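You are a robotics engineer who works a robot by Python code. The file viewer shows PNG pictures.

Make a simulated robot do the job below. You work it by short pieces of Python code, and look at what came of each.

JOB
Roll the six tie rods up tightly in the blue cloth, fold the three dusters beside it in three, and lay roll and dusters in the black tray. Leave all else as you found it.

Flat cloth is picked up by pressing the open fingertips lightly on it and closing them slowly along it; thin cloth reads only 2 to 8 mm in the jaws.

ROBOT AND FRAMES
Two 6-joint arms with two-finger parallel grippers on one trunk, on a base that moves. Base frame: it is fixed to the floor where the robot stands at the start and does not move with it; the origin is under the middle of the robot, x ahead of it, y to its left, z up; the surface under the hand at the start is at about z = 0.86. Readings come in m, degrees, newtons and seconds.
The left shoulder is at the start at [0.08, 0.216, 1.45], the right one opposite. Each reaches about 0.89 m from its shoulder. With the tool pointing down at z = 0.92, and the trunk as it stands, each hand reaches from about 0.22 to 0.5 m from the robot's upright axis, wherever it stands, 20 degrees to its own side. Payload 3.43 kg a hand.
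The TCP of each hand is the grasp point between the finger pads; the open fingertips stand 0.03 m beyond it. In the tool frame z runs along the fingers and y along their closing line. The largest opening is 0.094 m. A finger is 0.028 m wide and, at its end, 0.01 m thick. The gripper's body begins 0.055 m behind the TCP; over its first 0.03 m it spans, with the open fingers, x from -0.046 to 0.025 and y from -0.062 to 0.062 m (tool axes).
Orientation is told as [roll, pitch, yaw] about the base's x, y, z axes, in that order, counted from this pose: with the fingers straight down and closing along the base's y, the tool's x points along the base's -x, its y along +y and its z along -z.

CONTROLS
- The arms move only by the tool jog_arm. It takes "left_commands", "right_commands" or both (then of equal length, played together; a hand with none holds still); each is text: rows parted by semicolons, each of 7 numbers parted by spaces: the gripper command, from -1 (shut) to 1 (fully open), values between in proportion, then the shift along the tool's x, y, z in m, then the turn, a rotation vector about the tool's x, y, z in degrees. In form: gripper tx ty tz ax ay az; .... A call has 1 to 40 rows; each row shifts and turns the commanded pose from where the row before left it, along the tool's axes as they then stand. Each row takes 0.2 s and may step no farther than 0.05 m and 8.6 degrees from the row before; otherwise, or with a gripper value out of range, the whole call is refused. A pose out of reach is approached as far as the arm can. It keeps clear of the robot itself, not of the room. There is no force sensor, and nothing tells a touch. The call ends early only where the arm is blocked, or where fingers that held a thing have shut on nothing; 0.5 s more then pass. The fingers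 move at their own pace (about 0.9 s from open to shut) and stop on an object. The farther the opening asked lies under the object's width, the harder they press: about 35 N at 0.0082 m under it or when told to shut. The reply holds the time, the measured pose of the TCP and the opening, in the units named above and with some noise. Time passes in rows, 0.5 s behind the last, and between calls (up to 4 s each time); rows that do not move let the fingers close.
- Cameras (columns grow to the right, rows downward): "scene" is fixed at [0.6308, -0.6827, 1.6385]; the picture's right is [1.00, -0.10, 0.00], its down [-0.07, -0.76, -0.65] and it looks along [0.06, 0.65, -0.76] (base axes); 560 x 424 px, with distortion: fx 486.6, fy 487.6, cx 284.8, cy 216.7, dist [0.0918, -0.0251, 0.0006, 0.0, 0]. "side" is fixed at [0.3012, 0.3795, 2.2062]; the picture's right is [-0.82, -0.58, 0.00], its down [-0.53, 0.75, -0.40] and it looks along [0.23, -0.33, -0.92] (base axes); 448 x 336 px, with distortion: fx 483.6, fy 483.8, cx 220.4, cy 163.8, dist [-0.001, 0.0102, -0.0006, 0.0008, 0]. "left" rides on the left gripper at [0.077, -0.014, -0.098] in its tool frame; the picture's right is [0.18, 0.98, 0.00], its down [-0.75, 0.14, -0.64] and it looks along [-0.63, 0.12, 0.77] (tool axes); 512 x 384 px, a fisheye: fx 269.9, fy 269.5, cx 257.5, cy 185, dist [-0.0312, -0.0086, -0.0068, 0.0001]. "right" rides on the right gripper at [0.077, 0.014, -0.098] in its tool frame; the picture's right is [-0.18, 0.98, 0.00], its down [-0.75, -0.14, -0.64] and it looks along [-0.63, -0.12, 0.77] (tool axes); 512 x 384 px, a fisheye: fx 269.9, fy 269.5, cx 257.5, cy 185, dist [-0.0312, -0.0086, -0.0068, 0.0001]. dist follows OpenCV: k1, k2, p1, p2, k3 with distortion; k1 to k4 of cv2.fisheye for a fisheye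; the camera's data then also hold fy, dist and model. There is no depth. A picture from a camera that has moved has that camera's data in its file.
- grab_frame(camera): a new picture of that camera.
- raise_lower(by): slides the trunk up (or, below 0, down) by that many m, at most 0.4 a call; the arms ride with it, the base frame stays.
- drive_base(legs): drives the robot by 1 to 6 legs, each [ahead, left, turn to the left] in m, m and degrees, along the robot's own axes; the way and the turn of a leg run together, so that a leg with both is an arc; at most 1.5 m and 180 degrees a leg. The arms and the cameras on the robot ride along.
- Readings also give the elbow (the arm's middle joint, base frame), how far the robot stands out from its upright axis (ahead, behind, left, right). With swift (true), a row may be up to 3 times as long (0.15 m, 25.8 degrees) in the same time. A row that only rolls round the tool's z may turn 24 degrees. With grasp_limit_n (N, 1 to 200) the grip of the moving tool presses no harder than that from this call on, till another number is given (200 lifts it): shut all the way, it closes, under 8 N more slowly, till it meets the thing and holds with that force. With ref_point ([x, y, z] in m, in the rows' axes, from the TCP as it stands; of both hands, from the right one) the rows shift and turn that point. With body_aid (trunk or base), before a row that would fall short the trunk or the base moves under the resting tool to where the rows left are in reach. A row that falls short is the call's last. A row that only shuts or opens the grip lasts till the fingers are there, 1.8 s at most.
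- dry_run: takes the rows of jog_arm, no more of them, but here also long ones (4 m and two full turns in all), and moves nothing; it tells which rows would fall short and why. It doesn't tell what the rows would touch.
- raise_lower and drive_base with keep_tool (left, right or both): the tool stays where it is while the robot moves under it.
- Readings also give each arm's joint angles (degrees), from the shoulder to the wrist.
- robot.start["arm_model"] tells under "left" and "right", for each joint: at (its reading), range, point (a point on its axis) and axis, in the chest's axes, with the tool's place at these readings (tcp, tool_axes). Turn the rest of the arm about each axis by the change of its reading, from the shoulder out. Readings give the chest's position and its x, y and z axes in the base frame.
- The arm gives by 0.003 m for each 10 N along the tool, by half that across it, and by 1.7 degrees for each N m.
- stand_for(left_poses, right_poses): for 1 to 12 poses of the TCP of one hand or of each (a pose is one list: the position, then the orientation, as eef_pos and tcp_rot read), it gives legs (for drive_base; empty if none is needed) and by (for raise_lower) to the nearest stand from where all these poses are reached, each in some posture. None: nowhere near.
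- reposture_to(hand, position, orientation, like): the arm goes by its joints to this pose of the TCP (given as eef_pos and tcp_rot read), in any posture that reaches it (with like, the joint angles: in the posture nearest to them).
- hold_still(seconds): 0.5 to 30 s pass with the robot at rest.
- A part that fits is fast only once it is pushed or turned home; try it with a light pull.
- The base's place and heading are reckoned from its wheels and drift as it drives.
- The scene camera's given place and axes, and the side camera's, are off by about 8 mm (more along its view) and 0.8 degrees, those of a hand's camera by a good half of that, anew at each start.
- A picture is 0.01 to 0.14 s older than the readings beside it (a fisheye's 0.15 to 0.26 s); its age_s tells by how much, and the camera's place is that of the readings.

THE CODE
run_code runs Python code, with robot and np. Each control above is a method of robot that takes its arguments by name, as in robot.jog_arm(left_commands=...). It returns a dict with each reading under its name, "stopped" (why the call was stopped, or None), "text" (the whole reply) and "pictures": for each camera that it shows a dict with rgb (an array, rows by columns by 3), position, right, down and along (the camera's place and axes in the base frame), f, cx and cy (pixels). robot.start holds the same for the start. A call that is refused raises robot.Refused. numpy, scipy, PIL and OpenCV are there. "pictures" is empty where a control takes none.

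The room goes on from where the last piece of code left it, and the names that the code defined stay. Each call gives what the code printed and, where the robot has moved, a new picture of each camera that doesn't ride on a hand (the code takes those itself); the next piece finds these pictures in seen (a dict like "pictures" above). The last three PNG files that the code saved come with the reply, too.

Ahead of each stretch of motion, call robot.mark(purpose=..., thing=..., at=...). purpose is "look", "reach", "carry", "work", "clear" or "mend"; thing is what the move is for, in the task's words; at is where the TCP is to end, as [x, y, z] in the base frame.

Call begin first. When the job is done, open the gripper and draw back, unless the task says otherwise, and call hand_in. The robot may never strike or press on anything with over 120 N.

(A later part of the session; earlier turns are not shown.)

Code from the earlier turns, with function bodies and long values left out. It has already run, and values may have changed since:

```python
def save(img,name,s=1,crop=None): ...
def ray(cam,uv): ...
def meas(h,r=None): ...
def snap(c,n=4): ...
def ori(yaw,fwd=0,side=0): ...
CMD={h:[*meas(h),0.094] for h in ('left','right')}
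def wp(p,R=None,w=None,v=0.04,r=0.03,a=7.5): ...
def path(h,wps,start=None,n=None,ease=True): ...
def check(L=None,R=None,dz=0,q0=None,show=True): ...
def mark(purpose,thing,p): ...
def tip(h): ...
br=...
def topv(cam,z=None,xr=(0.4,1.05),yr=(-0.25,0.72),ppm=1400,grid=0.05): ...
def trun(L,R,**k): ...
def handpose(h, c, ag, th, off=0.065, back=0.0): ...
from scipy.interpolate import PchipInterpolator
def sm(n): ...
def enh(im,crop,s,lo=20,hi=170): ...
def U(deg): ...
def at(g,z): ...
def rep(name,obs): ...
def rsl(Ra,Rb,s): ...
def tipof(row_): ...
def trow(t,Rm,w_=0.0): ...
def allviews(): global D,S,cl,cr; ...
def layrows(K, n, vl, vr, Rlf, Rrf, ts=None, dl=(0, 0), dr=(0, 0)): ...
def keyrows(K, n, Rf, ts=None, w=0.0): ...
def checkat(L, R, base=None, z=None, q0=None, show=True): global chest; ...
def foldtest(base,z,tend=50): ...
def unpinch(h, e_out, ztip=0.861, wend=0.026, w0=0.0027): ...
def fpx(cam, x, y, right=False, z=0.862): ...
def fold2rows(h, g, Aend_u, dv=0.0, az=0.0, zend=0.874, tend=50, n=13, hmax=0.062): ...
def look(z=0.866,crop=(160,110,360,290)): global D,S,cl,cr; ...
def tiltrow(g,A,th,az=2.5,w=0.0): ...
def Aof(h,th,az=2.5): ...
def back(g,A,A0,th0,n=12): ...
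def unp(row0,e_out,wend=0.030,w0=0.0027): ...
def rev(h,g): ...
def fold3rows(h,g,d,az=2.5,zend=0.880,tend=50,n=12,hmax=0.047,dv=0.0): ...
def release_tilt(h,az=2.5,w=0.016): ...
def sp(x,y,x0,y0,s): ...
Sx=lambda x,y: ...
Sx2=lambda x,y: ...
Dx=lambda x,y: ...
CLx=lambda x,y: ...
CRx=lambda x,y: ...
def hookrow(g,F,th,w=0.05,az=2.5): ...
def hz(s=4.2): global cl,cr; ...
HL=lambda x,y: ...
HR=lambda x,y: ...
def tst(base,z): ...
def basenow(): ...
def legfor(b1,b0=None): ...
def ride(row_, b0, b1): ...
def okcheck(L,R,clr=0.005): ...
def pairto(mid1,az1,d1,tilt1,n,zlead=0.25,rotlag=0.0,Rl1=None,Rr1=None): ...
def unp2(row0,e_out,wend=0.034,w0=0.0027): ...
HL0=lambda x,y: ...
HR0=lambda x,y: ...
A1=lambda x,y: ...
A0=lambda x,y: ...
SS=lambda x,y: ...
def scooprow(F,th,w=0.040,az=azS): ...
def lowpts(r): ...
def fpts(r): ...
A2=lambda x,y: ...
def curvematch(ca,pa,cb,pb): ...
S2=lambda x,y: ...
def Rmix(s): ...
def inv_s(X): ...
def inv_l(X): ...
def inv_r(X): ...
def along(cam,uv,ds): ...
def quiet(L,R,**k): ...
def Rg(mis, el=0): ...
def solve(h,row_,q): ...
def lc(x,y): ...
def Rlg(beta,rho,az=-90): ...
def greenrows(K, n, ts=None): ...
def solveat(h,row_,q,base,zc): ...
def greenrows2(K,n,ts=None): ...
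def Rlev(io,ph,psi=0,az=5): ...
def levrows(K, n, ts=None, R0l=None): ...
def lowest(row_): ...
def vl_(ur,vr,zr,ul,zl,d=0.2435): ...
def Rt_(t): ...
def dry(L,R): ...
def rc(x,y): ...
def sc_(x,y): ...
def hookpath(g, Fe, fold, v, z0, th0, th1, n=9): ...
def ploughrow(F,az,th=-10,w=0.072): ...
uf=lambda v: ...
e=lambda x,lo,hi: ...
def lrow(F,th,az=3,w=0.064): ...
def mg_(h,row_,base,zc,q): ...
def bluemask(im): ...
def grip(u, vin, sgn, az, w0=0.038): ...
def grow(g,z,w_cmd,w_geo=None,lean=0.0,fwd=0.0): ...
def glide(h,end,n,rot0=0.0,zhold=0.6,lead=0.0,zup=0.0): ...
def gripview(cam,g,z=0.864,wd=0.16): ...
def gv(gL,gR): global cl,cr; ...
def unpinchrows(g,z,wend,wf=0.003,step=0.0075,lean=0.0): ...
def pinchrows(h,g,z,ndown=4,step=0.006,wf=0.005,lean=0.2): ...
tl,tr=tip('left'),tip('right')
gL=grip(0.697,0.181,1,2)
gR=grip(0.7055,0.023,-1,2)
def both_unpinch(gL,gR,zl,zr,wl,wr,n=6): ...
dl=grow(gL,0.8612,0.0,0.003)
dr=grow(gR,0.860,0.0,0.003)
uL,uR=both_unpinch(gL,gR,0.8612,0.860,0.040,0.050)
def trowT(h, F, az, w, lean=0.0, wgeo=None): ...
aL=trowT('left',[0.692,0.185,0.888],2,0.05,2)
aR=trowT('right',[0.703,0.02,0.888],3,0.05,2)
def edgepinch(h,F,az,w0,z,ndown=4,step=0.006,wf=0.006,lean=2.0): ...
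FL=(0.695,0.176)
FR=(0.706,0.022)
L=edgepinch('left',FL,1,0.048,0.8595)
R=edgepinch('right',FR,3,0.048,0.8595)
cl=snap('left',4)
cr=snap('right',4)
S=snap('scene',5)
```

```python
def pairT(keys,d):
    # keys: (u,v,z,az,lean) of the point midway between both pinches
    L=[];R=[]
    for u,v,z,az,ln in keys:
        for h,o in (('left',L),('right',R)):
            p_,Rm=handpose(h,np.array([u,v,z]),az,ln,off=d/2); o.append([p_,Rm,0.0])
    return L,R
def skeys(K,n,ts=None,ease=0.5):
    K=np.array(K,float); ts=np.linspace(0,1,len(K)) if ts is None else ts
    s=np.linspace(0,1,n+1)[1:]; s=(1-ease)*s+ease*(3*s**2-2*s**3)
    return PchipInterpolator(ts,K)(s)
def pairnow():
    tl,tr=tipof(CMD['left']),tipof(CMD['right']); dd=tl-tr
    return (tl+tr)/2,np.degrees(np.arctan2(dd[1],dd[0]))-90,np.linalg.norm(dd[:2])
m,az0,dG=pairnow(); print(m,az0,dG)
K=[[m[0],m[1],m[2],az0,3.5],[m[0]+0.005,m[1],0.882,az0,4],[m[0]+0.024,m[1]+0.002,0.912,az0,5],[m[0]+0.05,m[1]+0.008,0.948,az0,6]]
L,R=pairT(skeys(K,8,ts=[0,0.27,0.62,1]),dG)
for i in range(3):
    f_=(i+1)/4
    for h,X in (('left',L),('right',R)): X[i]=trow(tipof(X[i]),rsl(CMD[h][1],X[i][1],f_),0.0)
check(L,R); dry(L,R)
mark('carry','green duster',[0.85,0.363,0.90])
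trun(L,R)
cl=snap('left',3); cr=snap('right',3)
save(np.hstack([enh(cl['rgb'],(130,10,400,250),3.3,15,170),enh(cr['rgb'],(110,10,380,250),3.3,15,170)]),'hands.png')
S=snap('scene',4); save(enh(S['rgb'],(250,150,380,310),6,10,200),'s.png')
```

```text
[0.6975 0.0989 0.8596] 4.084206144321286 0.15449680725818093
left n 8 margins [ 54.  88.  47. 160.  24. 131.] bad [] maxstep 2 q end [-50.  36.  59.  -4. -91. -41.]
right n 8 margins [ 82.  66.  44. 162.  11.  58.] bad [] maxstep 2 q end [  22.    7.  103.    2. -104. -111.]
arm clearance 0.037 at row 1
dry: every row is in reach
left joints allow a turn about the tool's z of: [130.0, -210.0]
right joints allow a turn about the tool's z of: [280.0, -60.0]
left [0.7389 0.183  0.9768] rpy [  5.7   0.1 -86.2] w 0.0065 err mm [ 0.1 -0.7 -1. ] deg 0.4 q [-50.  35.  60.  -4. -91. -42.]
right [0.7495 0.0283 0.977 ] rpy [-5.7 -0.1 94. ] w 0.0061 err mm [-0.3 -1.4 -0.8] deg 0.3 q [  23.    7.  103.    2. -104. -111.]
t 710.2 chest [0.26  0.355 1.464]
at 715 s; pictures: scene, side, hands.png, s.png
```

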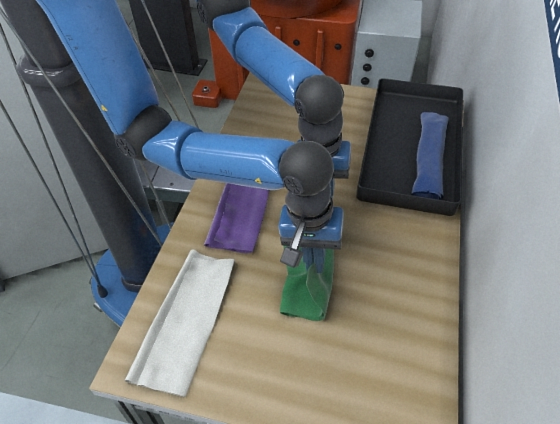

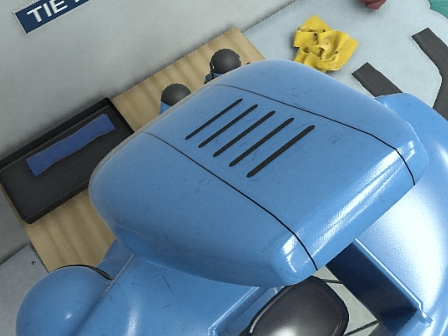

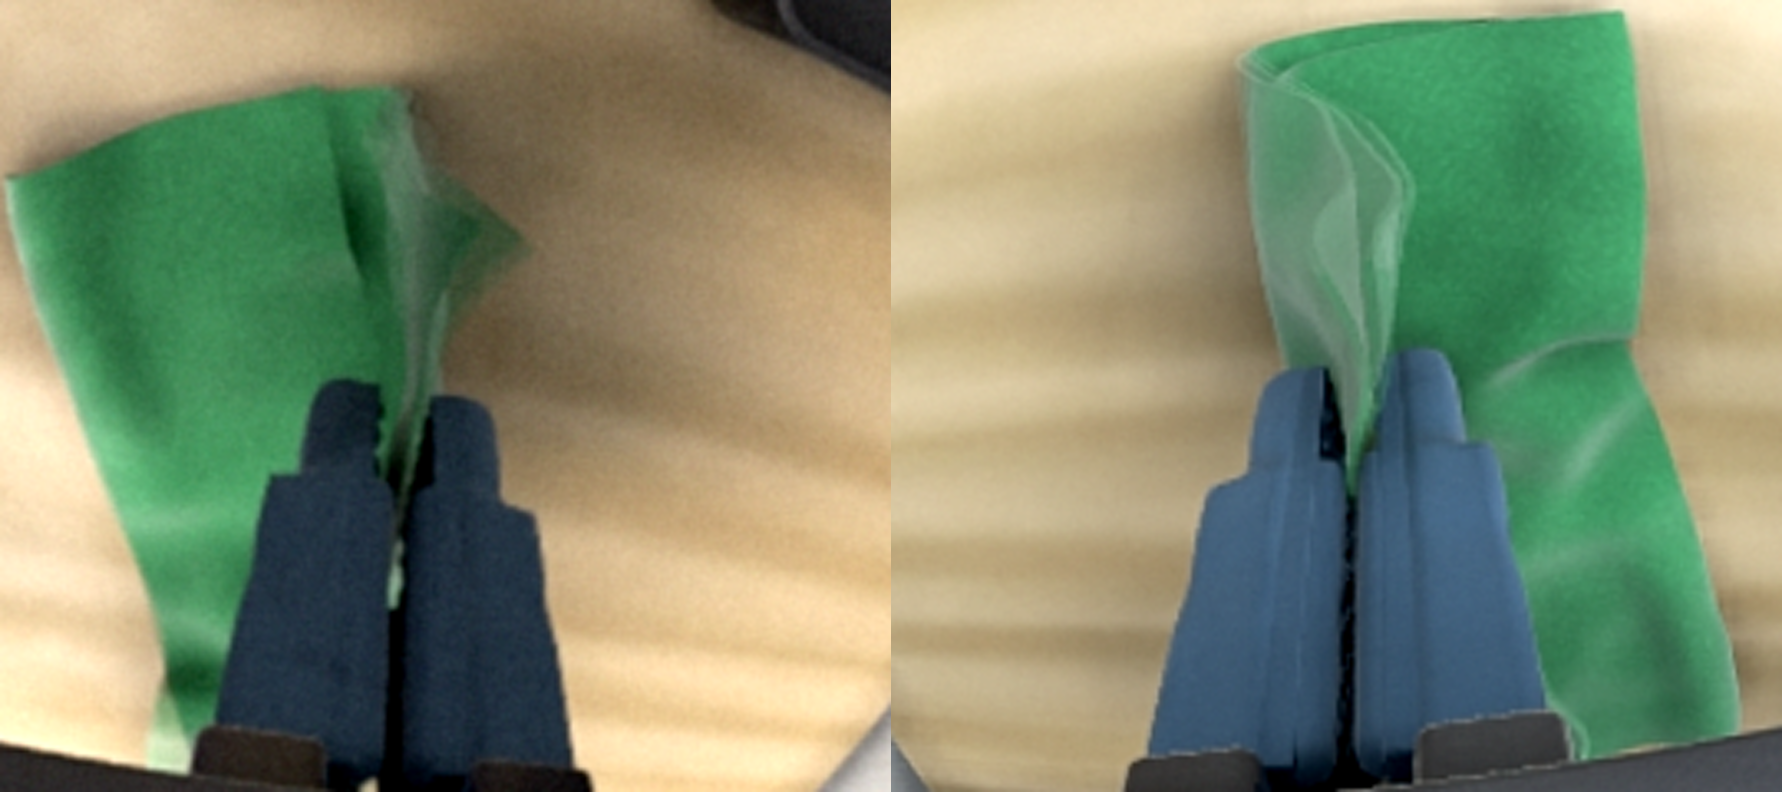

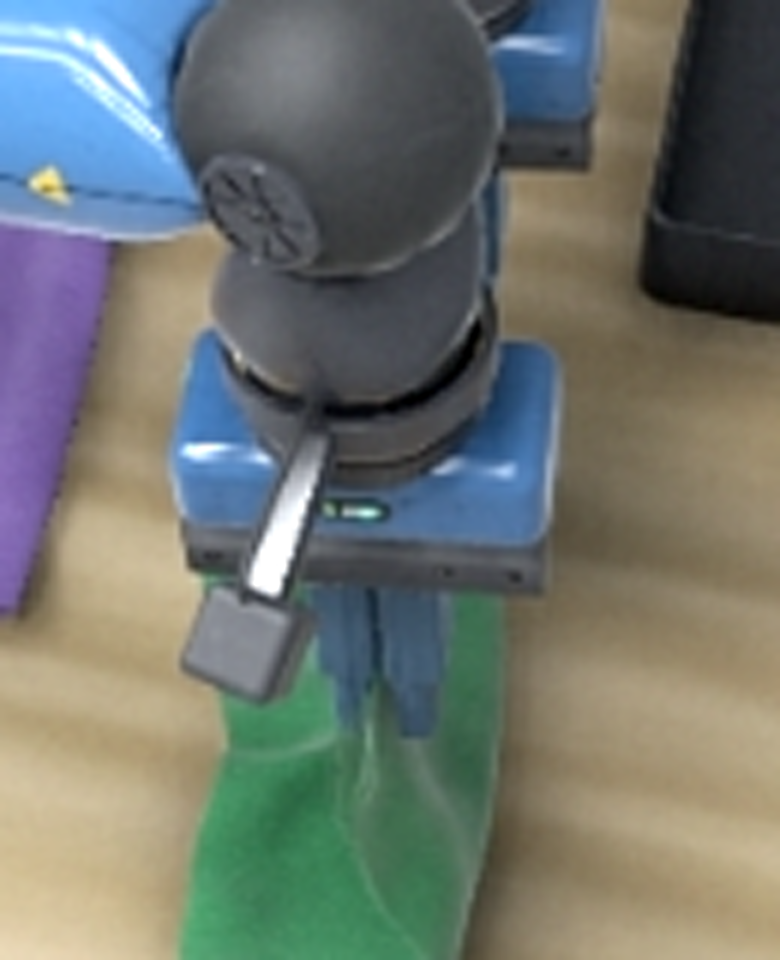

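```python
cl=snap('left',1); cr=snap('right',1)
save(np.hstack([enh(cl['rgb'],(205,70,305,250),7,5,120),enh(cr['rgb'],(205,70,305,250),7,5,140)]),'hands.png')
S=snap('scene',1); save(enh(S['rgb'],(260,200,360,335),8,10,200),'s.png')
save(np.hstack([br(cl['rgb'],1.25),br(cr['rgb'],1.25)]),'h2.png',1.8)
print(robot.start['text'][:3000])
```

```text
time: 0.0
left_eef_pos: [0.5433, 0.1483, 1.0148]
left_tcp_rot: [0.0, 0.0, 0.0]
left_width: 0.0939
left_joint angles: [-8.3, 20.7, 0.0, 93.4, 0.0, -114.1, 8.2]
left_elbow: [0.241, 0.192, 1.124]
right_eef_pos: [0.5792, -0.2808, 1.0116]
right_tcp_rot: [0.0, 0.0, 0.0]
right_width: 0.0939
right_joint angles: [7.4, 26.1, 0.0, 84.3, 0.0, -110.4, -7.5]
right_elbow: [0.271, -0.241, 1.141]
trunk travel left (down, up): [-0.781, 0.059]
robot x, y, heading: [0.0001, -0.0009, -0.1]
stands out: [0.62, 0.33, 0.3, 0.34]
chest position: [0.0004, 0.0, 1.4498]
chest axes: [[1.0, 0.0, -0.0003], [0.0, 1.0, 0.0], [0.0003, 0.0, 1.0]]
at 721 s; pictures: hands.png, s.png, h2.png
```

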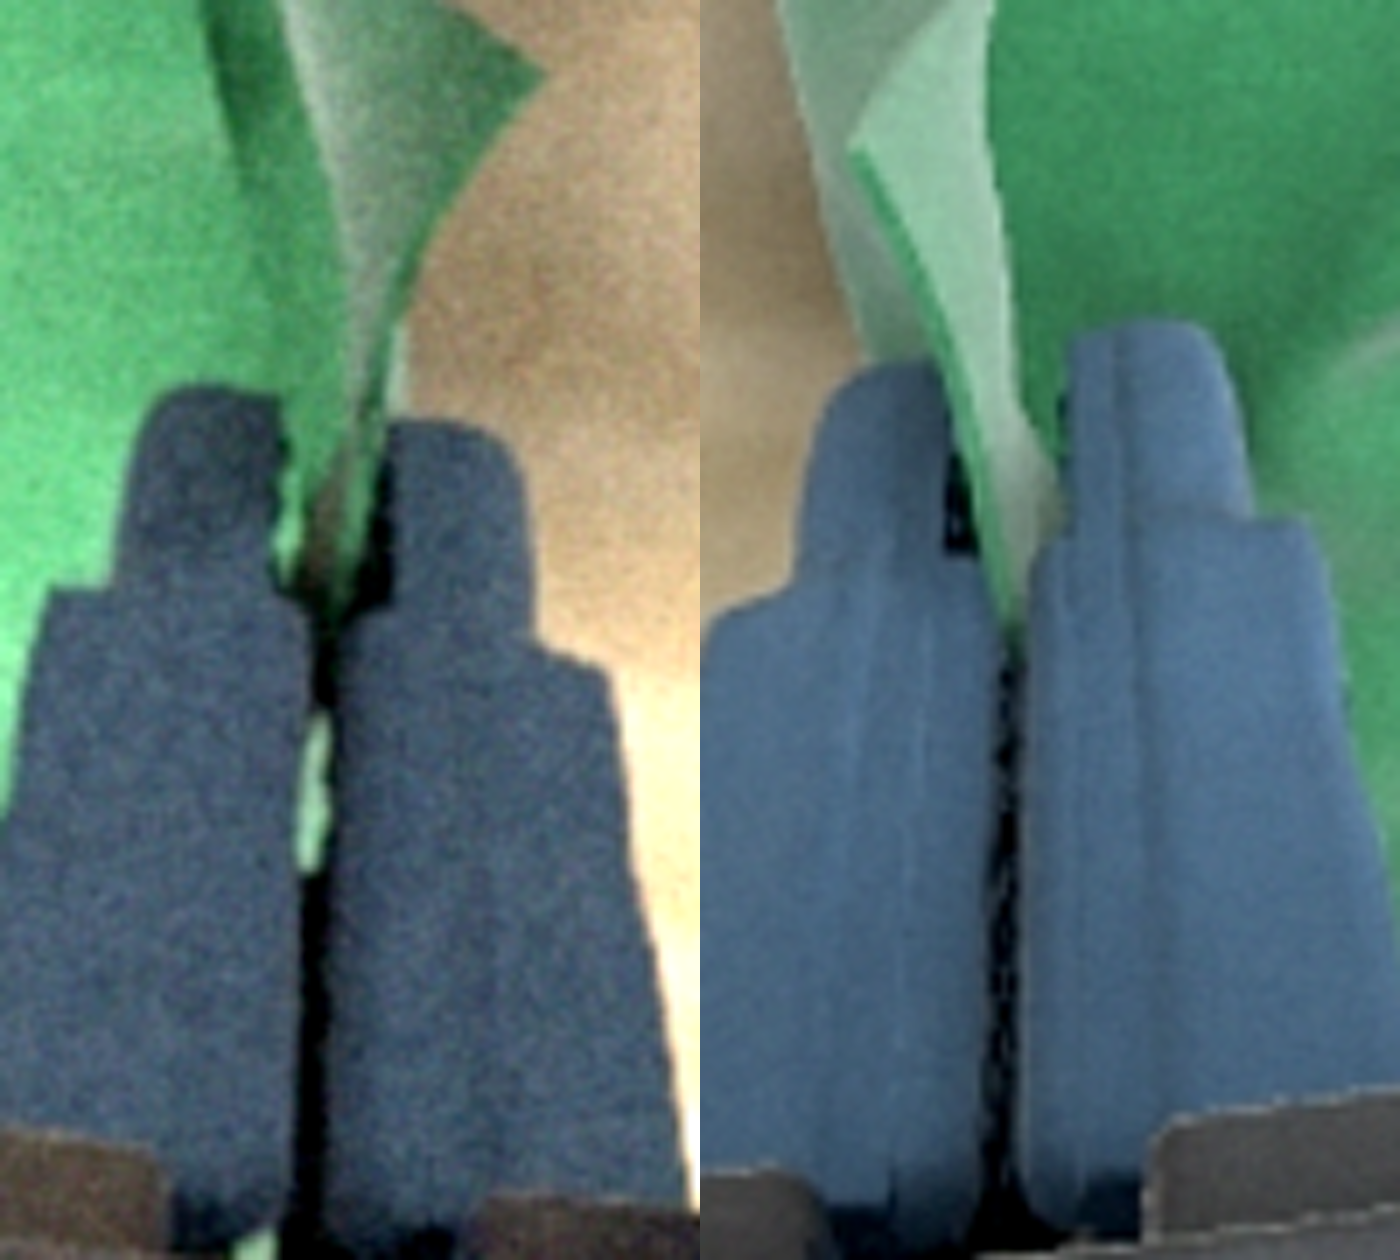

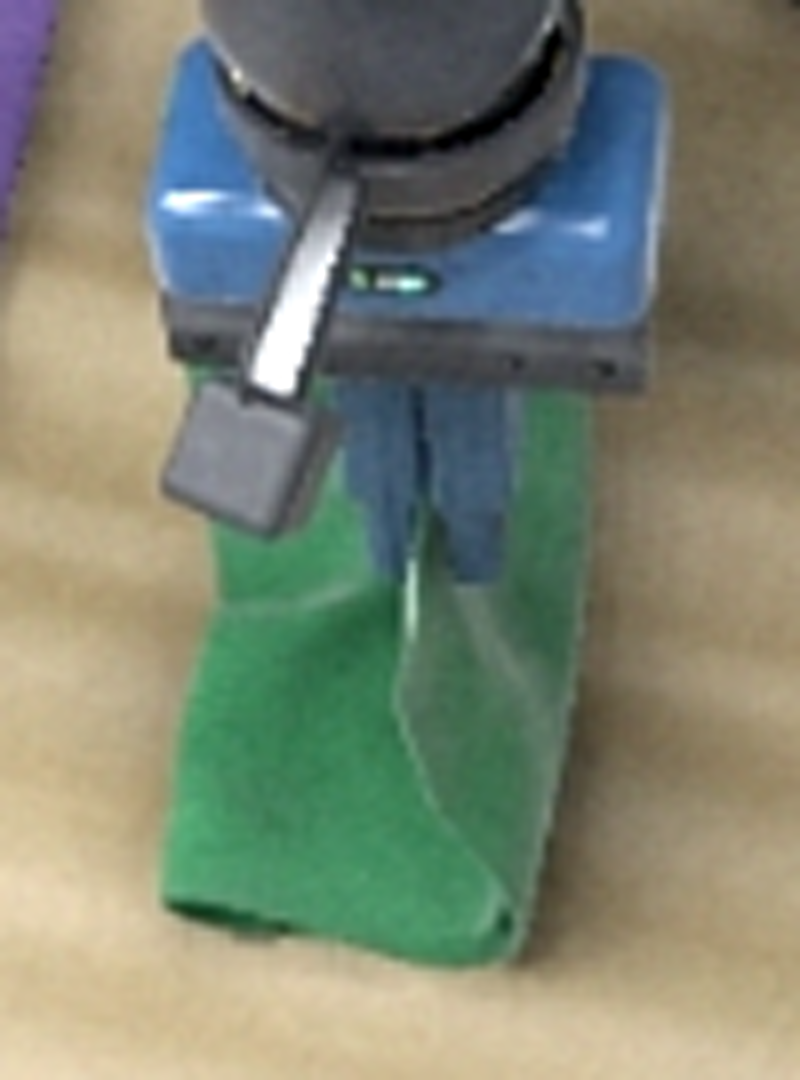

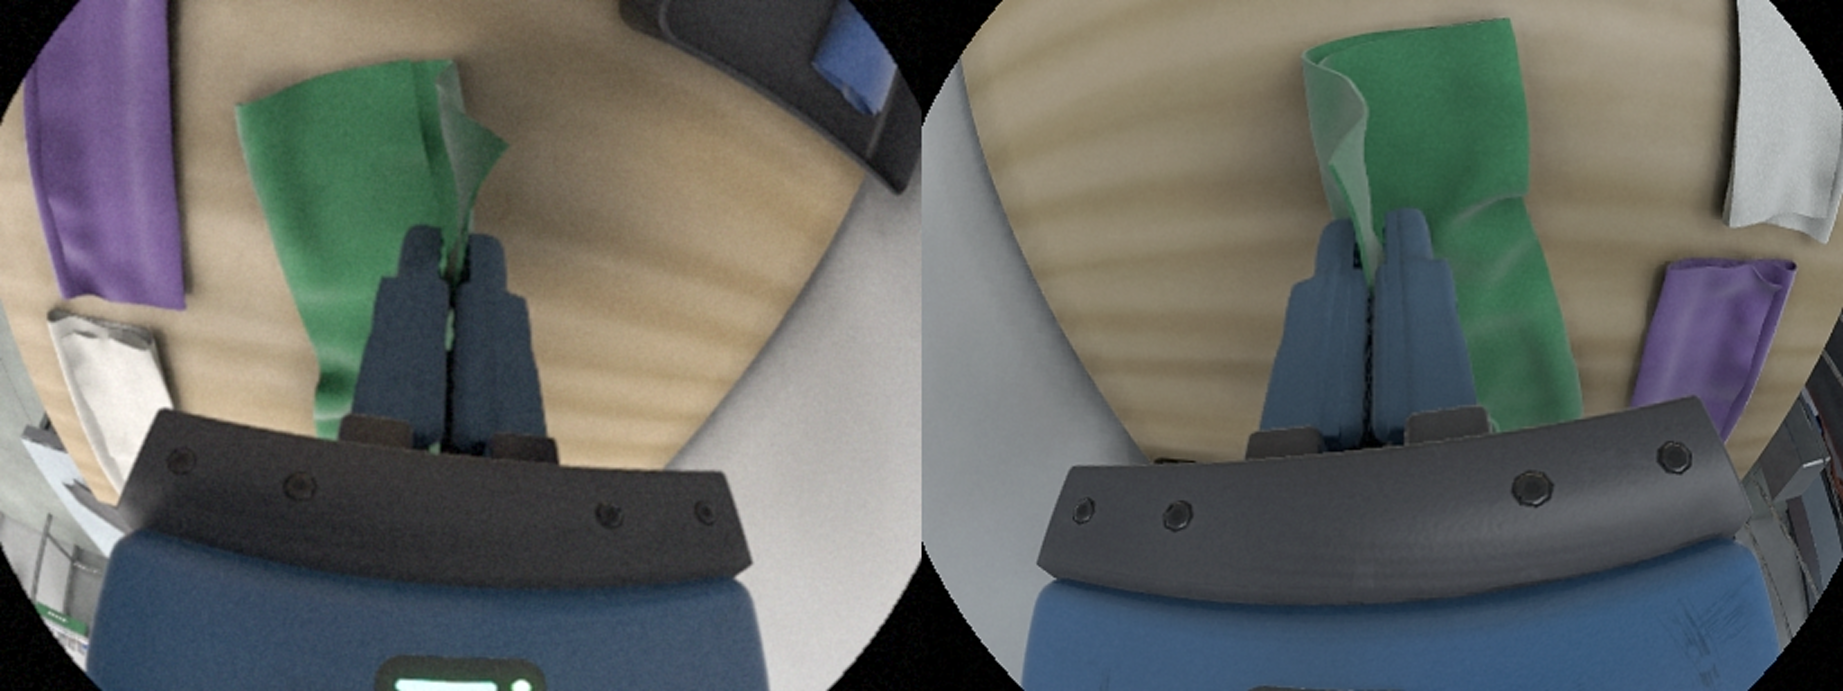

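```python
save(np.vstack([br(topv(cl,0.864,xr=(.62,.82),yr=(-.07,.27),ppm=3200,grid=0.02),1.3),br(topv(cr,0.864,xr=(.62,.82),yr=(-.07,.27),ppm=3200,grid=0.02),1.3)]),'top.png')
save(br(topv(S,0.864,xr=(.62,.82),yr=(-.07,.27),ppm=3200,grid=0.02),1.2),'top2.png')
# height of the step in the finger
p_,R_=meas('right'); d=ray(cr,sp(1040-700,555,205,70,7)); o=np.array(cr['position']); dl_=R_.T@d; ol=R_.T@(o-p_); print('step tool',(ol+dl_*(0.014-ol[0])/dl_[0]).round(4))
d=ray(cr,sp(1075-700,338,205,70,7)); dl_=R_.T@d; print('tip tool',(ol+dl_*(0.014-ol[0])/dl_[0]).round(4))
print(tip('left'),tip('right'))
```

```text
step tool [ 0.014   0.0015 -0.0017]
tip tool [0.014  0.0038 0.0255]
[0.7419 0.1833 0.9469] [0.7525 0.0285 0.9471]
at 721 s; pictures: top.png, top2.png
```

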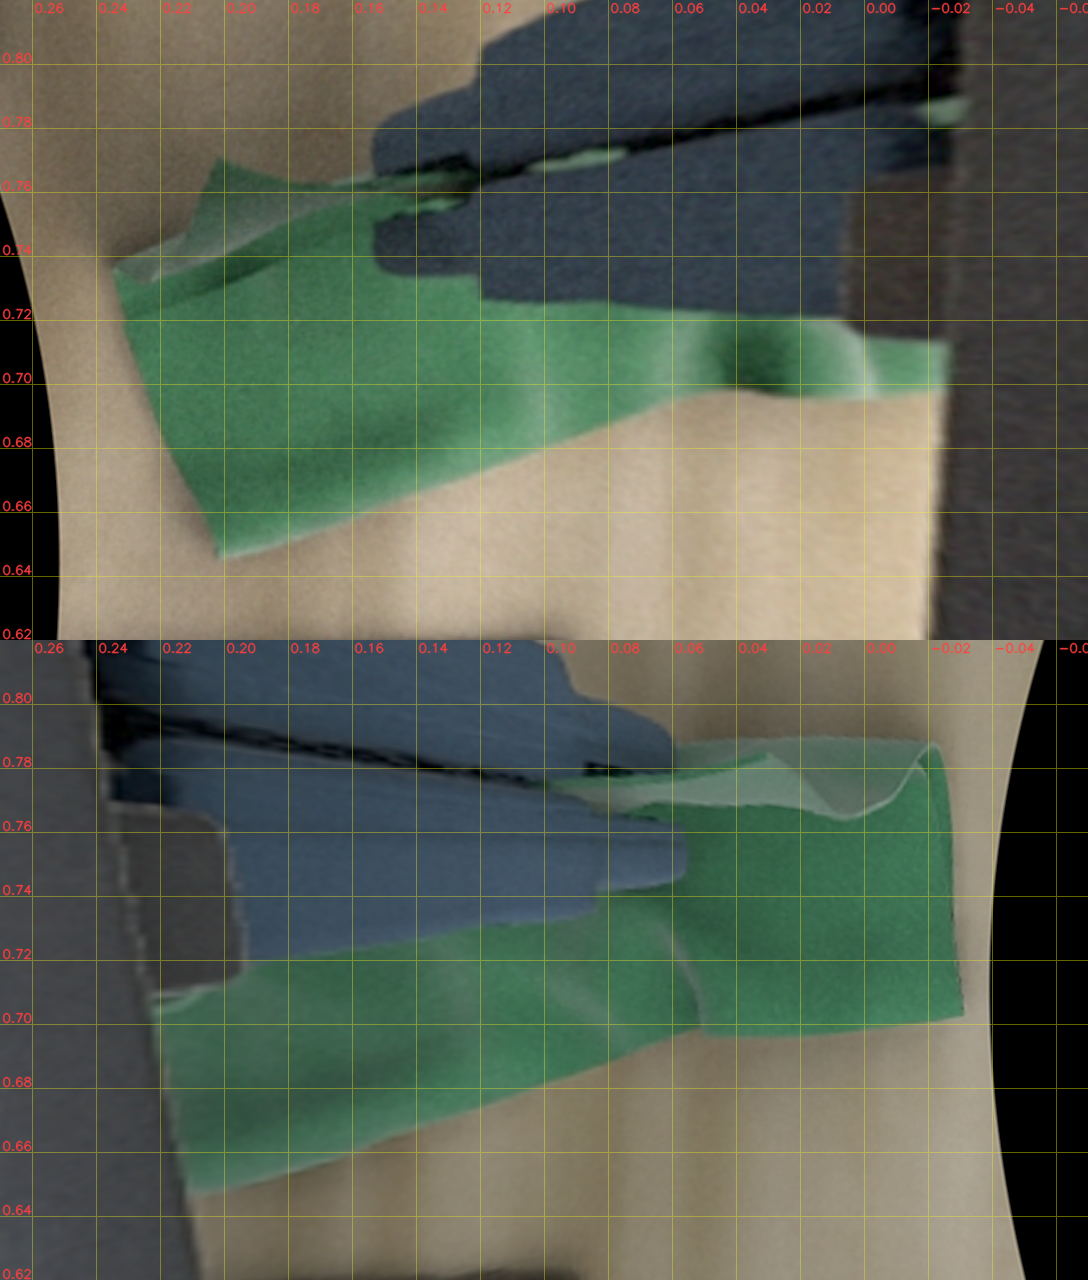

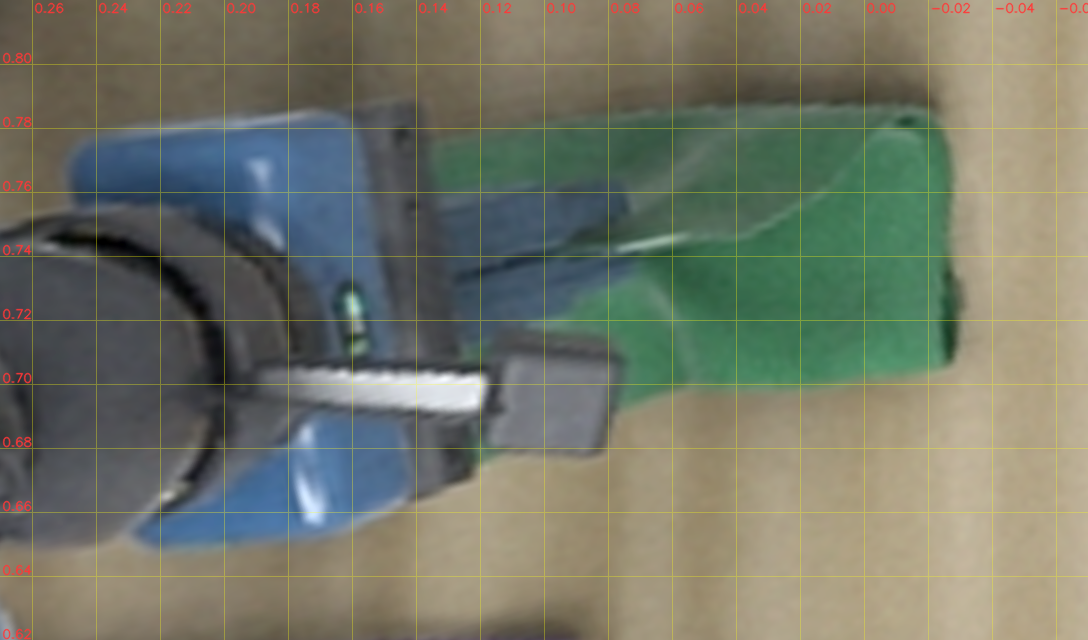

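```python
def trk(h,K,n,ts=None,ease=0.5):
    # K rows: u,v,z of the far pad edge, az, lean, w_cmd, w_geo
    return [trowT(h,q[:3],q[3],max(q[5],0),q[4],q[6]) for q in skeys(K,n,ts,ease)]
def Fnow(h,wg=0.006):
    t=tipof(CMD[h]); y=CMD[h][1][:,1]; y=y*np.sign(y[0]); return t+y*wg/2
fl,fr=Fnow('left'),Fnow('right'); print(fl,fr)
KL=[[*fl,4,6,0,.006],[0.741,0.180,0.918,8,6,0,.006],[0.724,0.173,0.892,12,5,0,.006],[0.707,0.167,0.873,15,3,0,.006]]
KR=[[*fr,4,6,0,.006],[0.757,0.029,0.917,4,6,0,.006],[0.754,0.028,0.892,3,5,0,.006],[0.747,0.027,0.873,3,3,0,.006]]
L=trk('left',KL,8); R=trk('right',KR,8)
ws=[0.016,0.028,0.040,0.050,0.050]; lag=[0.007,0.015,0.027,0.039,0.050]
for i,(w_,l_) in enumerate(zip(ws,lag)):
    s=(i+1)/5
    L.append(trowT('left',np.array([0.707,0.167,0.873-0.001*s])-U(15)*0.007*s,15,w_,3-7*s,l_))
    R.append(trowT('right',np.array([0.747,0.027,0.873-0.001*s])-U(3)*0.013*s,3,w_,3-7*s,l_))
check(L,R); dry(L,R)
mark('mend','green duster: lay the flap back and grip anew',R[-1][0])
trun(L,R)
def Tview(yl,yr_,x0=.62):
    global cl,cr,S
    cl=snap('left',2); cr=snap('right',2); S=snap('scene',2)
    save(np.hstack([br(cl['rgb'],1.25),br(cr['rgb'],1.25)]),'hands.png',1.8)
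    save(np.hstack([br(topv(cl,0.865,xr=(x0,x0+.18),yr=(yl-.09,yl+.09),ppm=4500,grid=0.02),1.3),br(topv(cr,0.865,xr=(x0,x0+.18),yr=(yr_-.09,yr_+.09),ppm=4500,grid=0.02),1.3)]),'top.png')
Tview(0.17,0.03)
save(enh(S['rgb'],(250,180,360,335),6,10,200),'s.png')
```

```text
[0.745  0.1842 0.9483] [0.756  0.0301 0.9483]
left n 13 margins [ 54.  86.  40. 159.  25. 132.] bad [] maxstep 3 q end [-53.  37.  43.   4. -82. -27.]
right n 13 margins [ 84.  71.  45. 162.  12.  61.] bad [] maxstep 2 q end [  23.    5.   92.   -1. -101. -111.]
arm clearance 0.014 at row 7
dry: every row is in reach
left joints allow a turn about the tool's z of: [140.0, -200.0]
right joints allow a turn about the tool's z of: [280.0, -60.0]
left [0.6767 0.1589 0.902 ] rpy [ -4.2   0.1 -75.1] w 0.0505 err mm [-1.5 -0.4 -1.7] deg 0.3 q [-53.  37.  43.   4. -82. -27.]
right [0.7103 0.024  0.9024] rpy [ 4.2  0.  92.9] w 0.0505 err mm [-0.9 -1.2 -1.3] deg 0.2 q [  23.    5.   92.   -2. -101. -112.]
t 728.2 chest [0.26  0.355 1.464]
at 728 s; pictures: scene, side, hands.png, top.png, s.png
```

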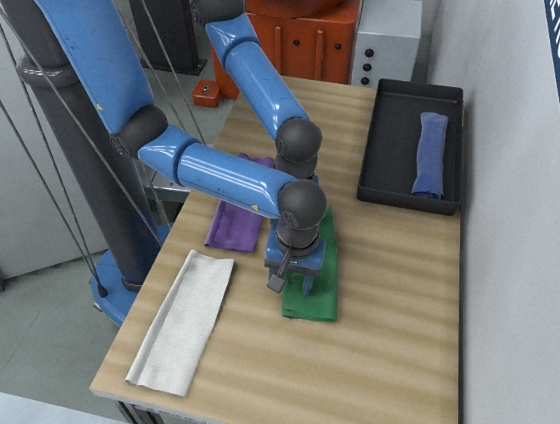

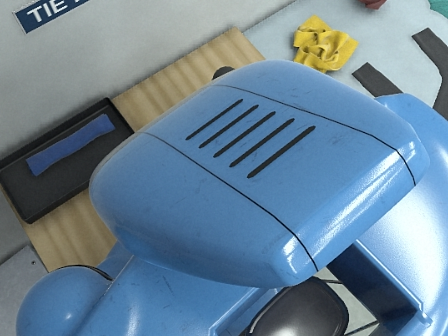

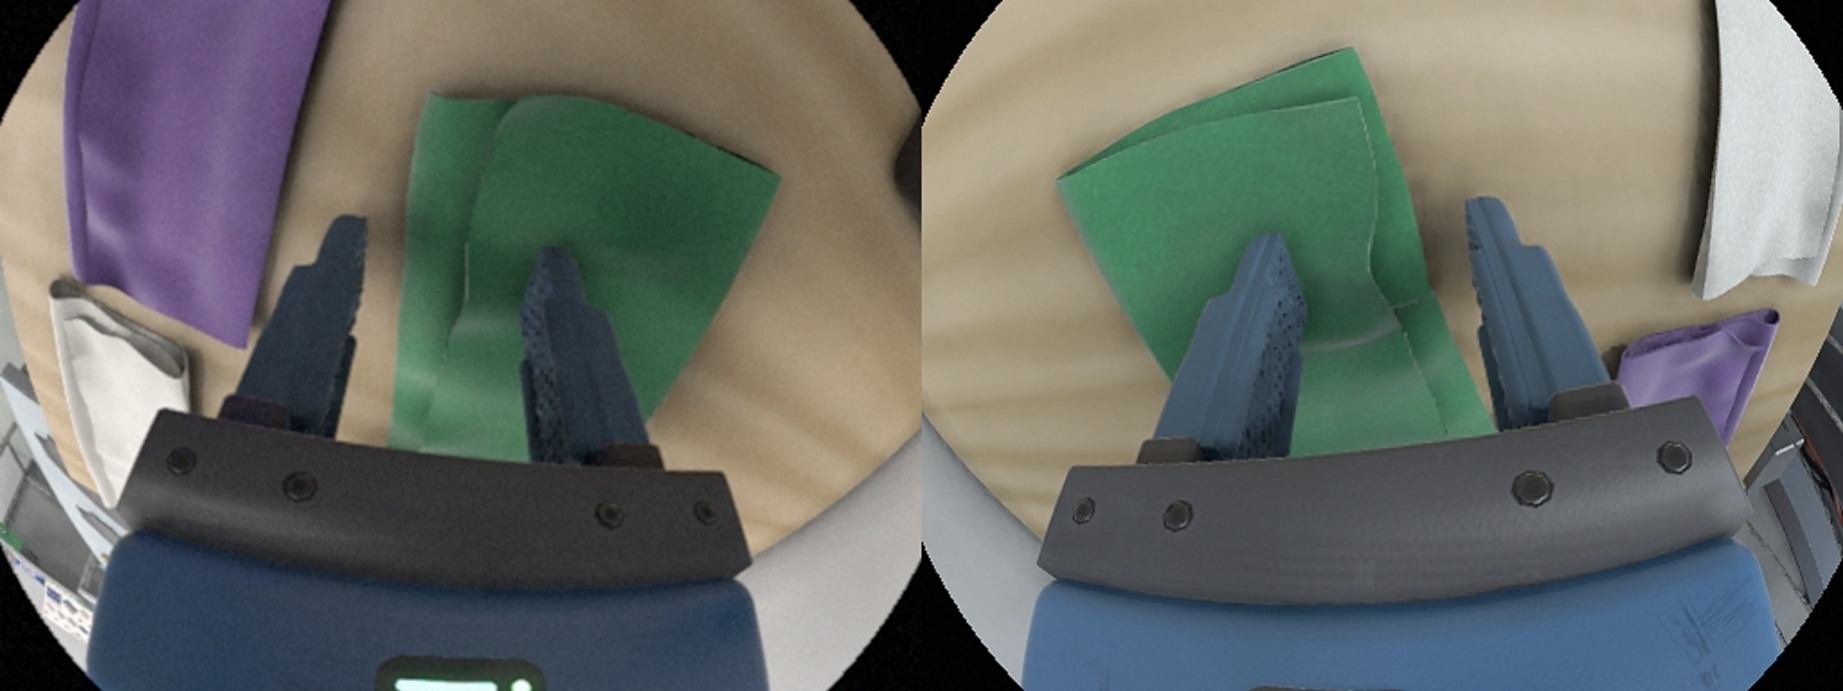

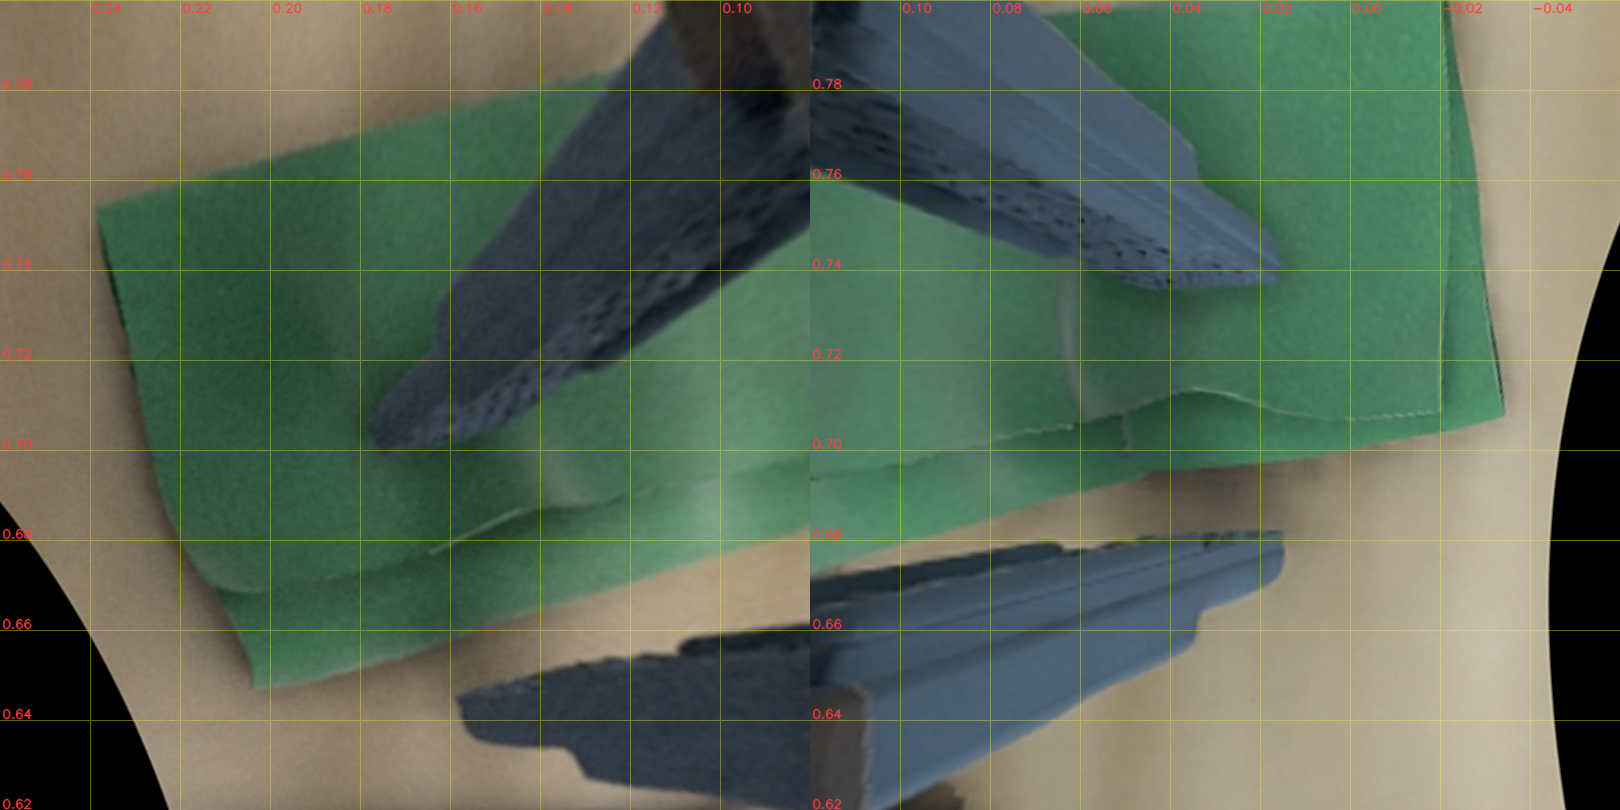

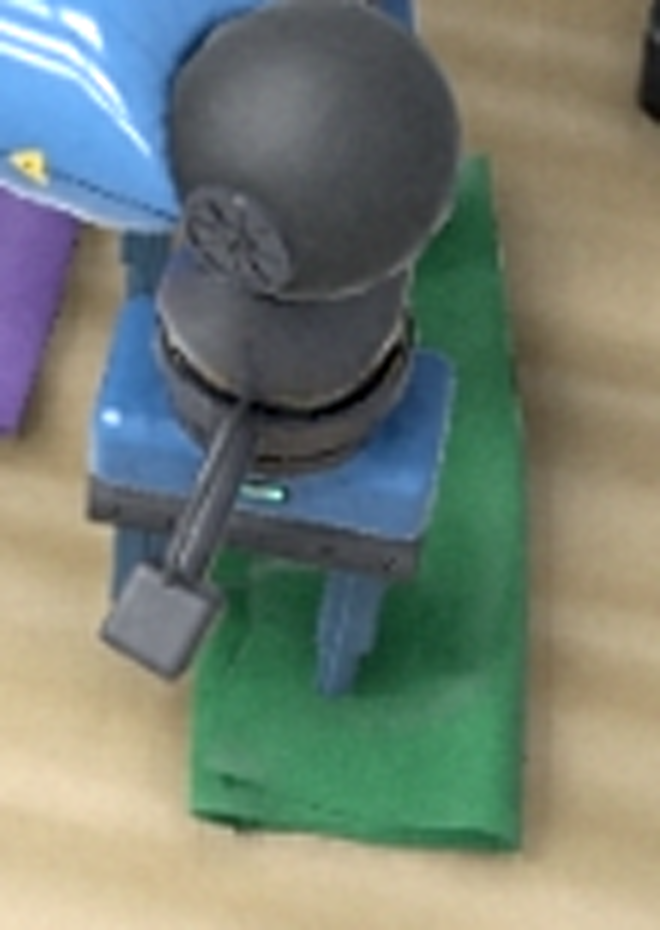

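```python
FL=(0.7015,0.1655); FR=(0.7355,0.026)
L=edgepinch('left',FL,15,0.05,0.860,ndown=3); R=edgepinch('right',FR,4,0.05,0.8598,ndown=3)
check(L,R); dry(L,R)
mark('reach','green duster',R[-1][0])
trun(L,R,grasp_limit_n=20)
def jaws():
    global cl,cr
    cl=snap('left',1); cr=snap('right',1)
    save(np.hstack([enh(cl['rgb'],(150,10,380,240),3.9,10,160),enh(cr['rgb'],(130,10,360,240),3.9,10,170)]),'hands.png')
jaws()
```

```text
left n 13 margins [ 52.  86.  38. 161.  34. 146.] bad [] maxstep 2 q end [-54.  38.  40.  -3. -76. -25.]
right n 13 margins [ 83.  68.  54. 163.  17.  58.] bad [] maxstep 3 q end [  23.    4.   91.    1.  -91. -113.]
arm clearance 0.011 at row 2
dry: every row is in reach
left joints allow a turn about the tool's z of: [140.0, -190.0]
right joints allow a turn about the tool's z of: [280.0, -60.0]
left [0.6954 0.1615 0.8924] rpy [  3.6  -0.2 -75.1] w 0.0042 err mm [-1.5 -2.8  2.3] deg 0.3 q [-54.  38.  40.  -3. -76. -25.]
right [0.7298 0.0243 0.8923] rpy [-3.5 -0.2 93.8] w 0.003 err mm [-0.8 -1.3  2.4] deg 0.3 q [  24.    4.   91.    2.  -92. -113.]
t 731.2 chest [0.258 0.356 1.464]
at 731 s; pictures: scene, side, hands.png
```

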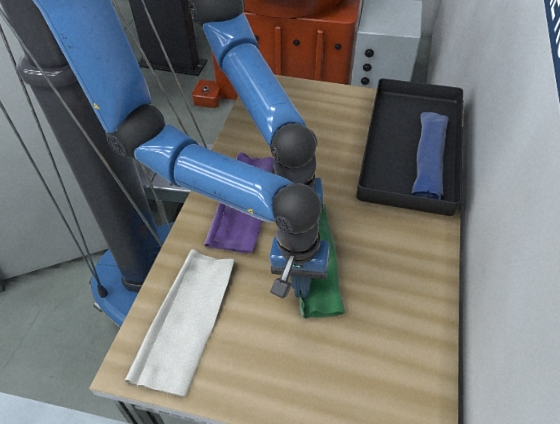

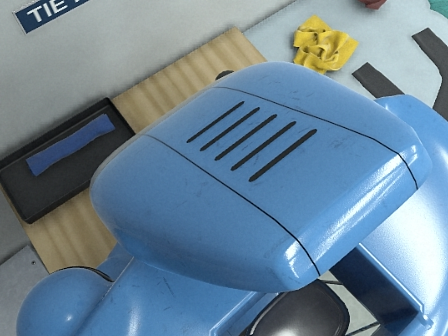

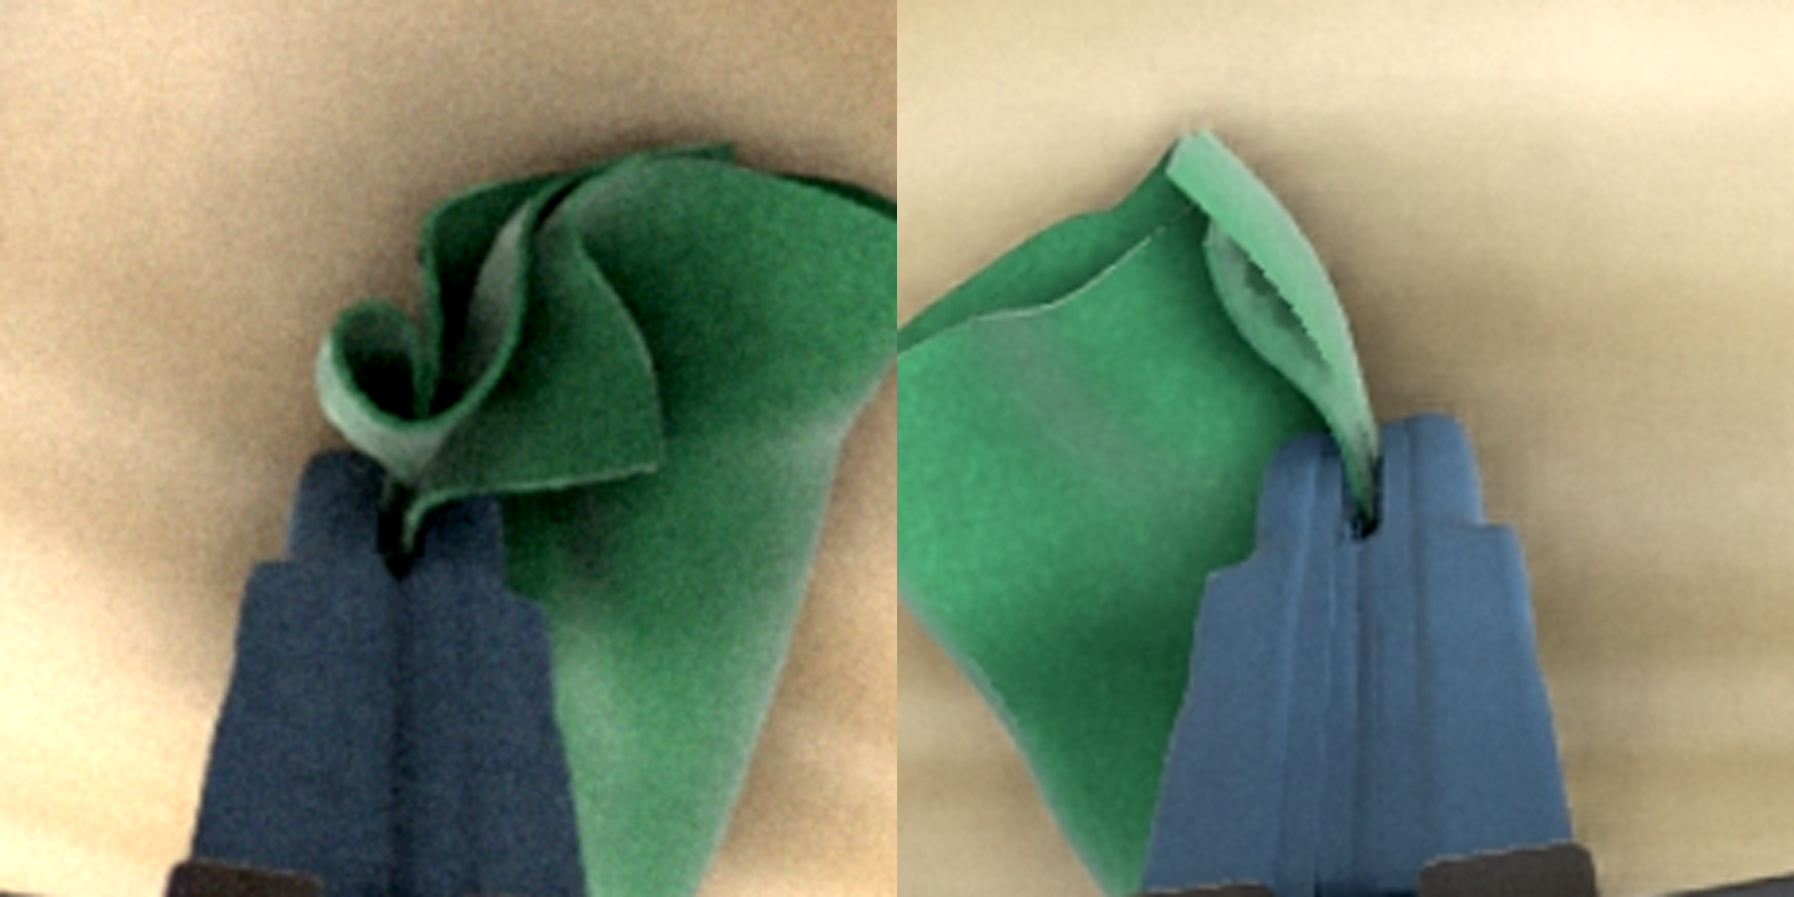

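```python
fl,fr=Fnow('left',0.006),Fnow('right',0.006)
KL=[[*fl,15,3.5,0,.006],[fl[0]+0.004,fl[1]+0.002,0.882,14,4,0,.006],[fl[0]+0.02,fl[1]+0.012,0.915,11,5,0,.006],[0.742,0.196,0.955,8,6,0,.006]]
KR=[[*fr,4,3.5,0,.006],[fr[0]+0.003,fr[1]+0.001,0.882,5,4,0,.006],[fr[0]+0.013,fr[1]+0.007,0.915,7,5,0,.006],[0.763,0.047,0.955,8,6,0,.006]]
L=trk('left',KL,8,ts=[0,0.27,0.62,1]); R=trk('right',KR,8,ts=[0,0.27,0.62,1])
print([round(np.linalg.norm(tipof(a)-tipof(b)),3) for a,b in zip(L,R)])
check(L,R); dry(L,R)
mark('carry','green duster',[0.85,0.363,0.90])
trun(L,R)
cl=snap('left',1); cr=snap('right',1)
save(np.hstack([br(cl['rgb'],1.25),br(cr['rgb'],1.25)]),'hands.png',1.8)
S=snap('scene',1); save(enh(S['rgb'],(260,170,380,335),6,10,200),'s.png')
```

```text
[np.float64(0.143), np.float64(0.144), np.float64(0.144), np.float64(0.146), np.float64(0.147), np.float64(0.148), np.float64(0.15), np.float64(0.15)]
left n 8 margins [ 54.  87.  40. 159.  21. 134.] bad [] maxstep 4 q end [-49.  34.  64.  -5. -94. -38.]
right n 8 margins [ 84.  70.  44. 162.  10.  58.] bad [] maxstep 2 q end [  20.    7.  103.    2. -105. -113.]
arm clearance 0.015 at row 0
dry: every row is in reach
left joints allow a turn about the tool's z of: [130.0, -210.0]
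right joints allow a turn about the tool's z of: [280.0, -60.0]
left [0.736  0.1929 0.9838] rpy [  5.9  -0.4 -82.2] w 0.0034 err mm [ 0.  -2.3 -0.7] deg 0.5 q [-49.  33.  64.  -4. -94. -38.]
right [0.7569 0.0473 0.9831] rpy [-6.  -0.2 98.1] w 0.003 err mm [-0.1  1.1 -1.4] deg 0.2 q [  20.    7.  104.    3. -105. -113.]
t 733.5 chest [0.261 0.355 1.464]
at 734 s; pictures: scene, side, hands.png, s.png
```

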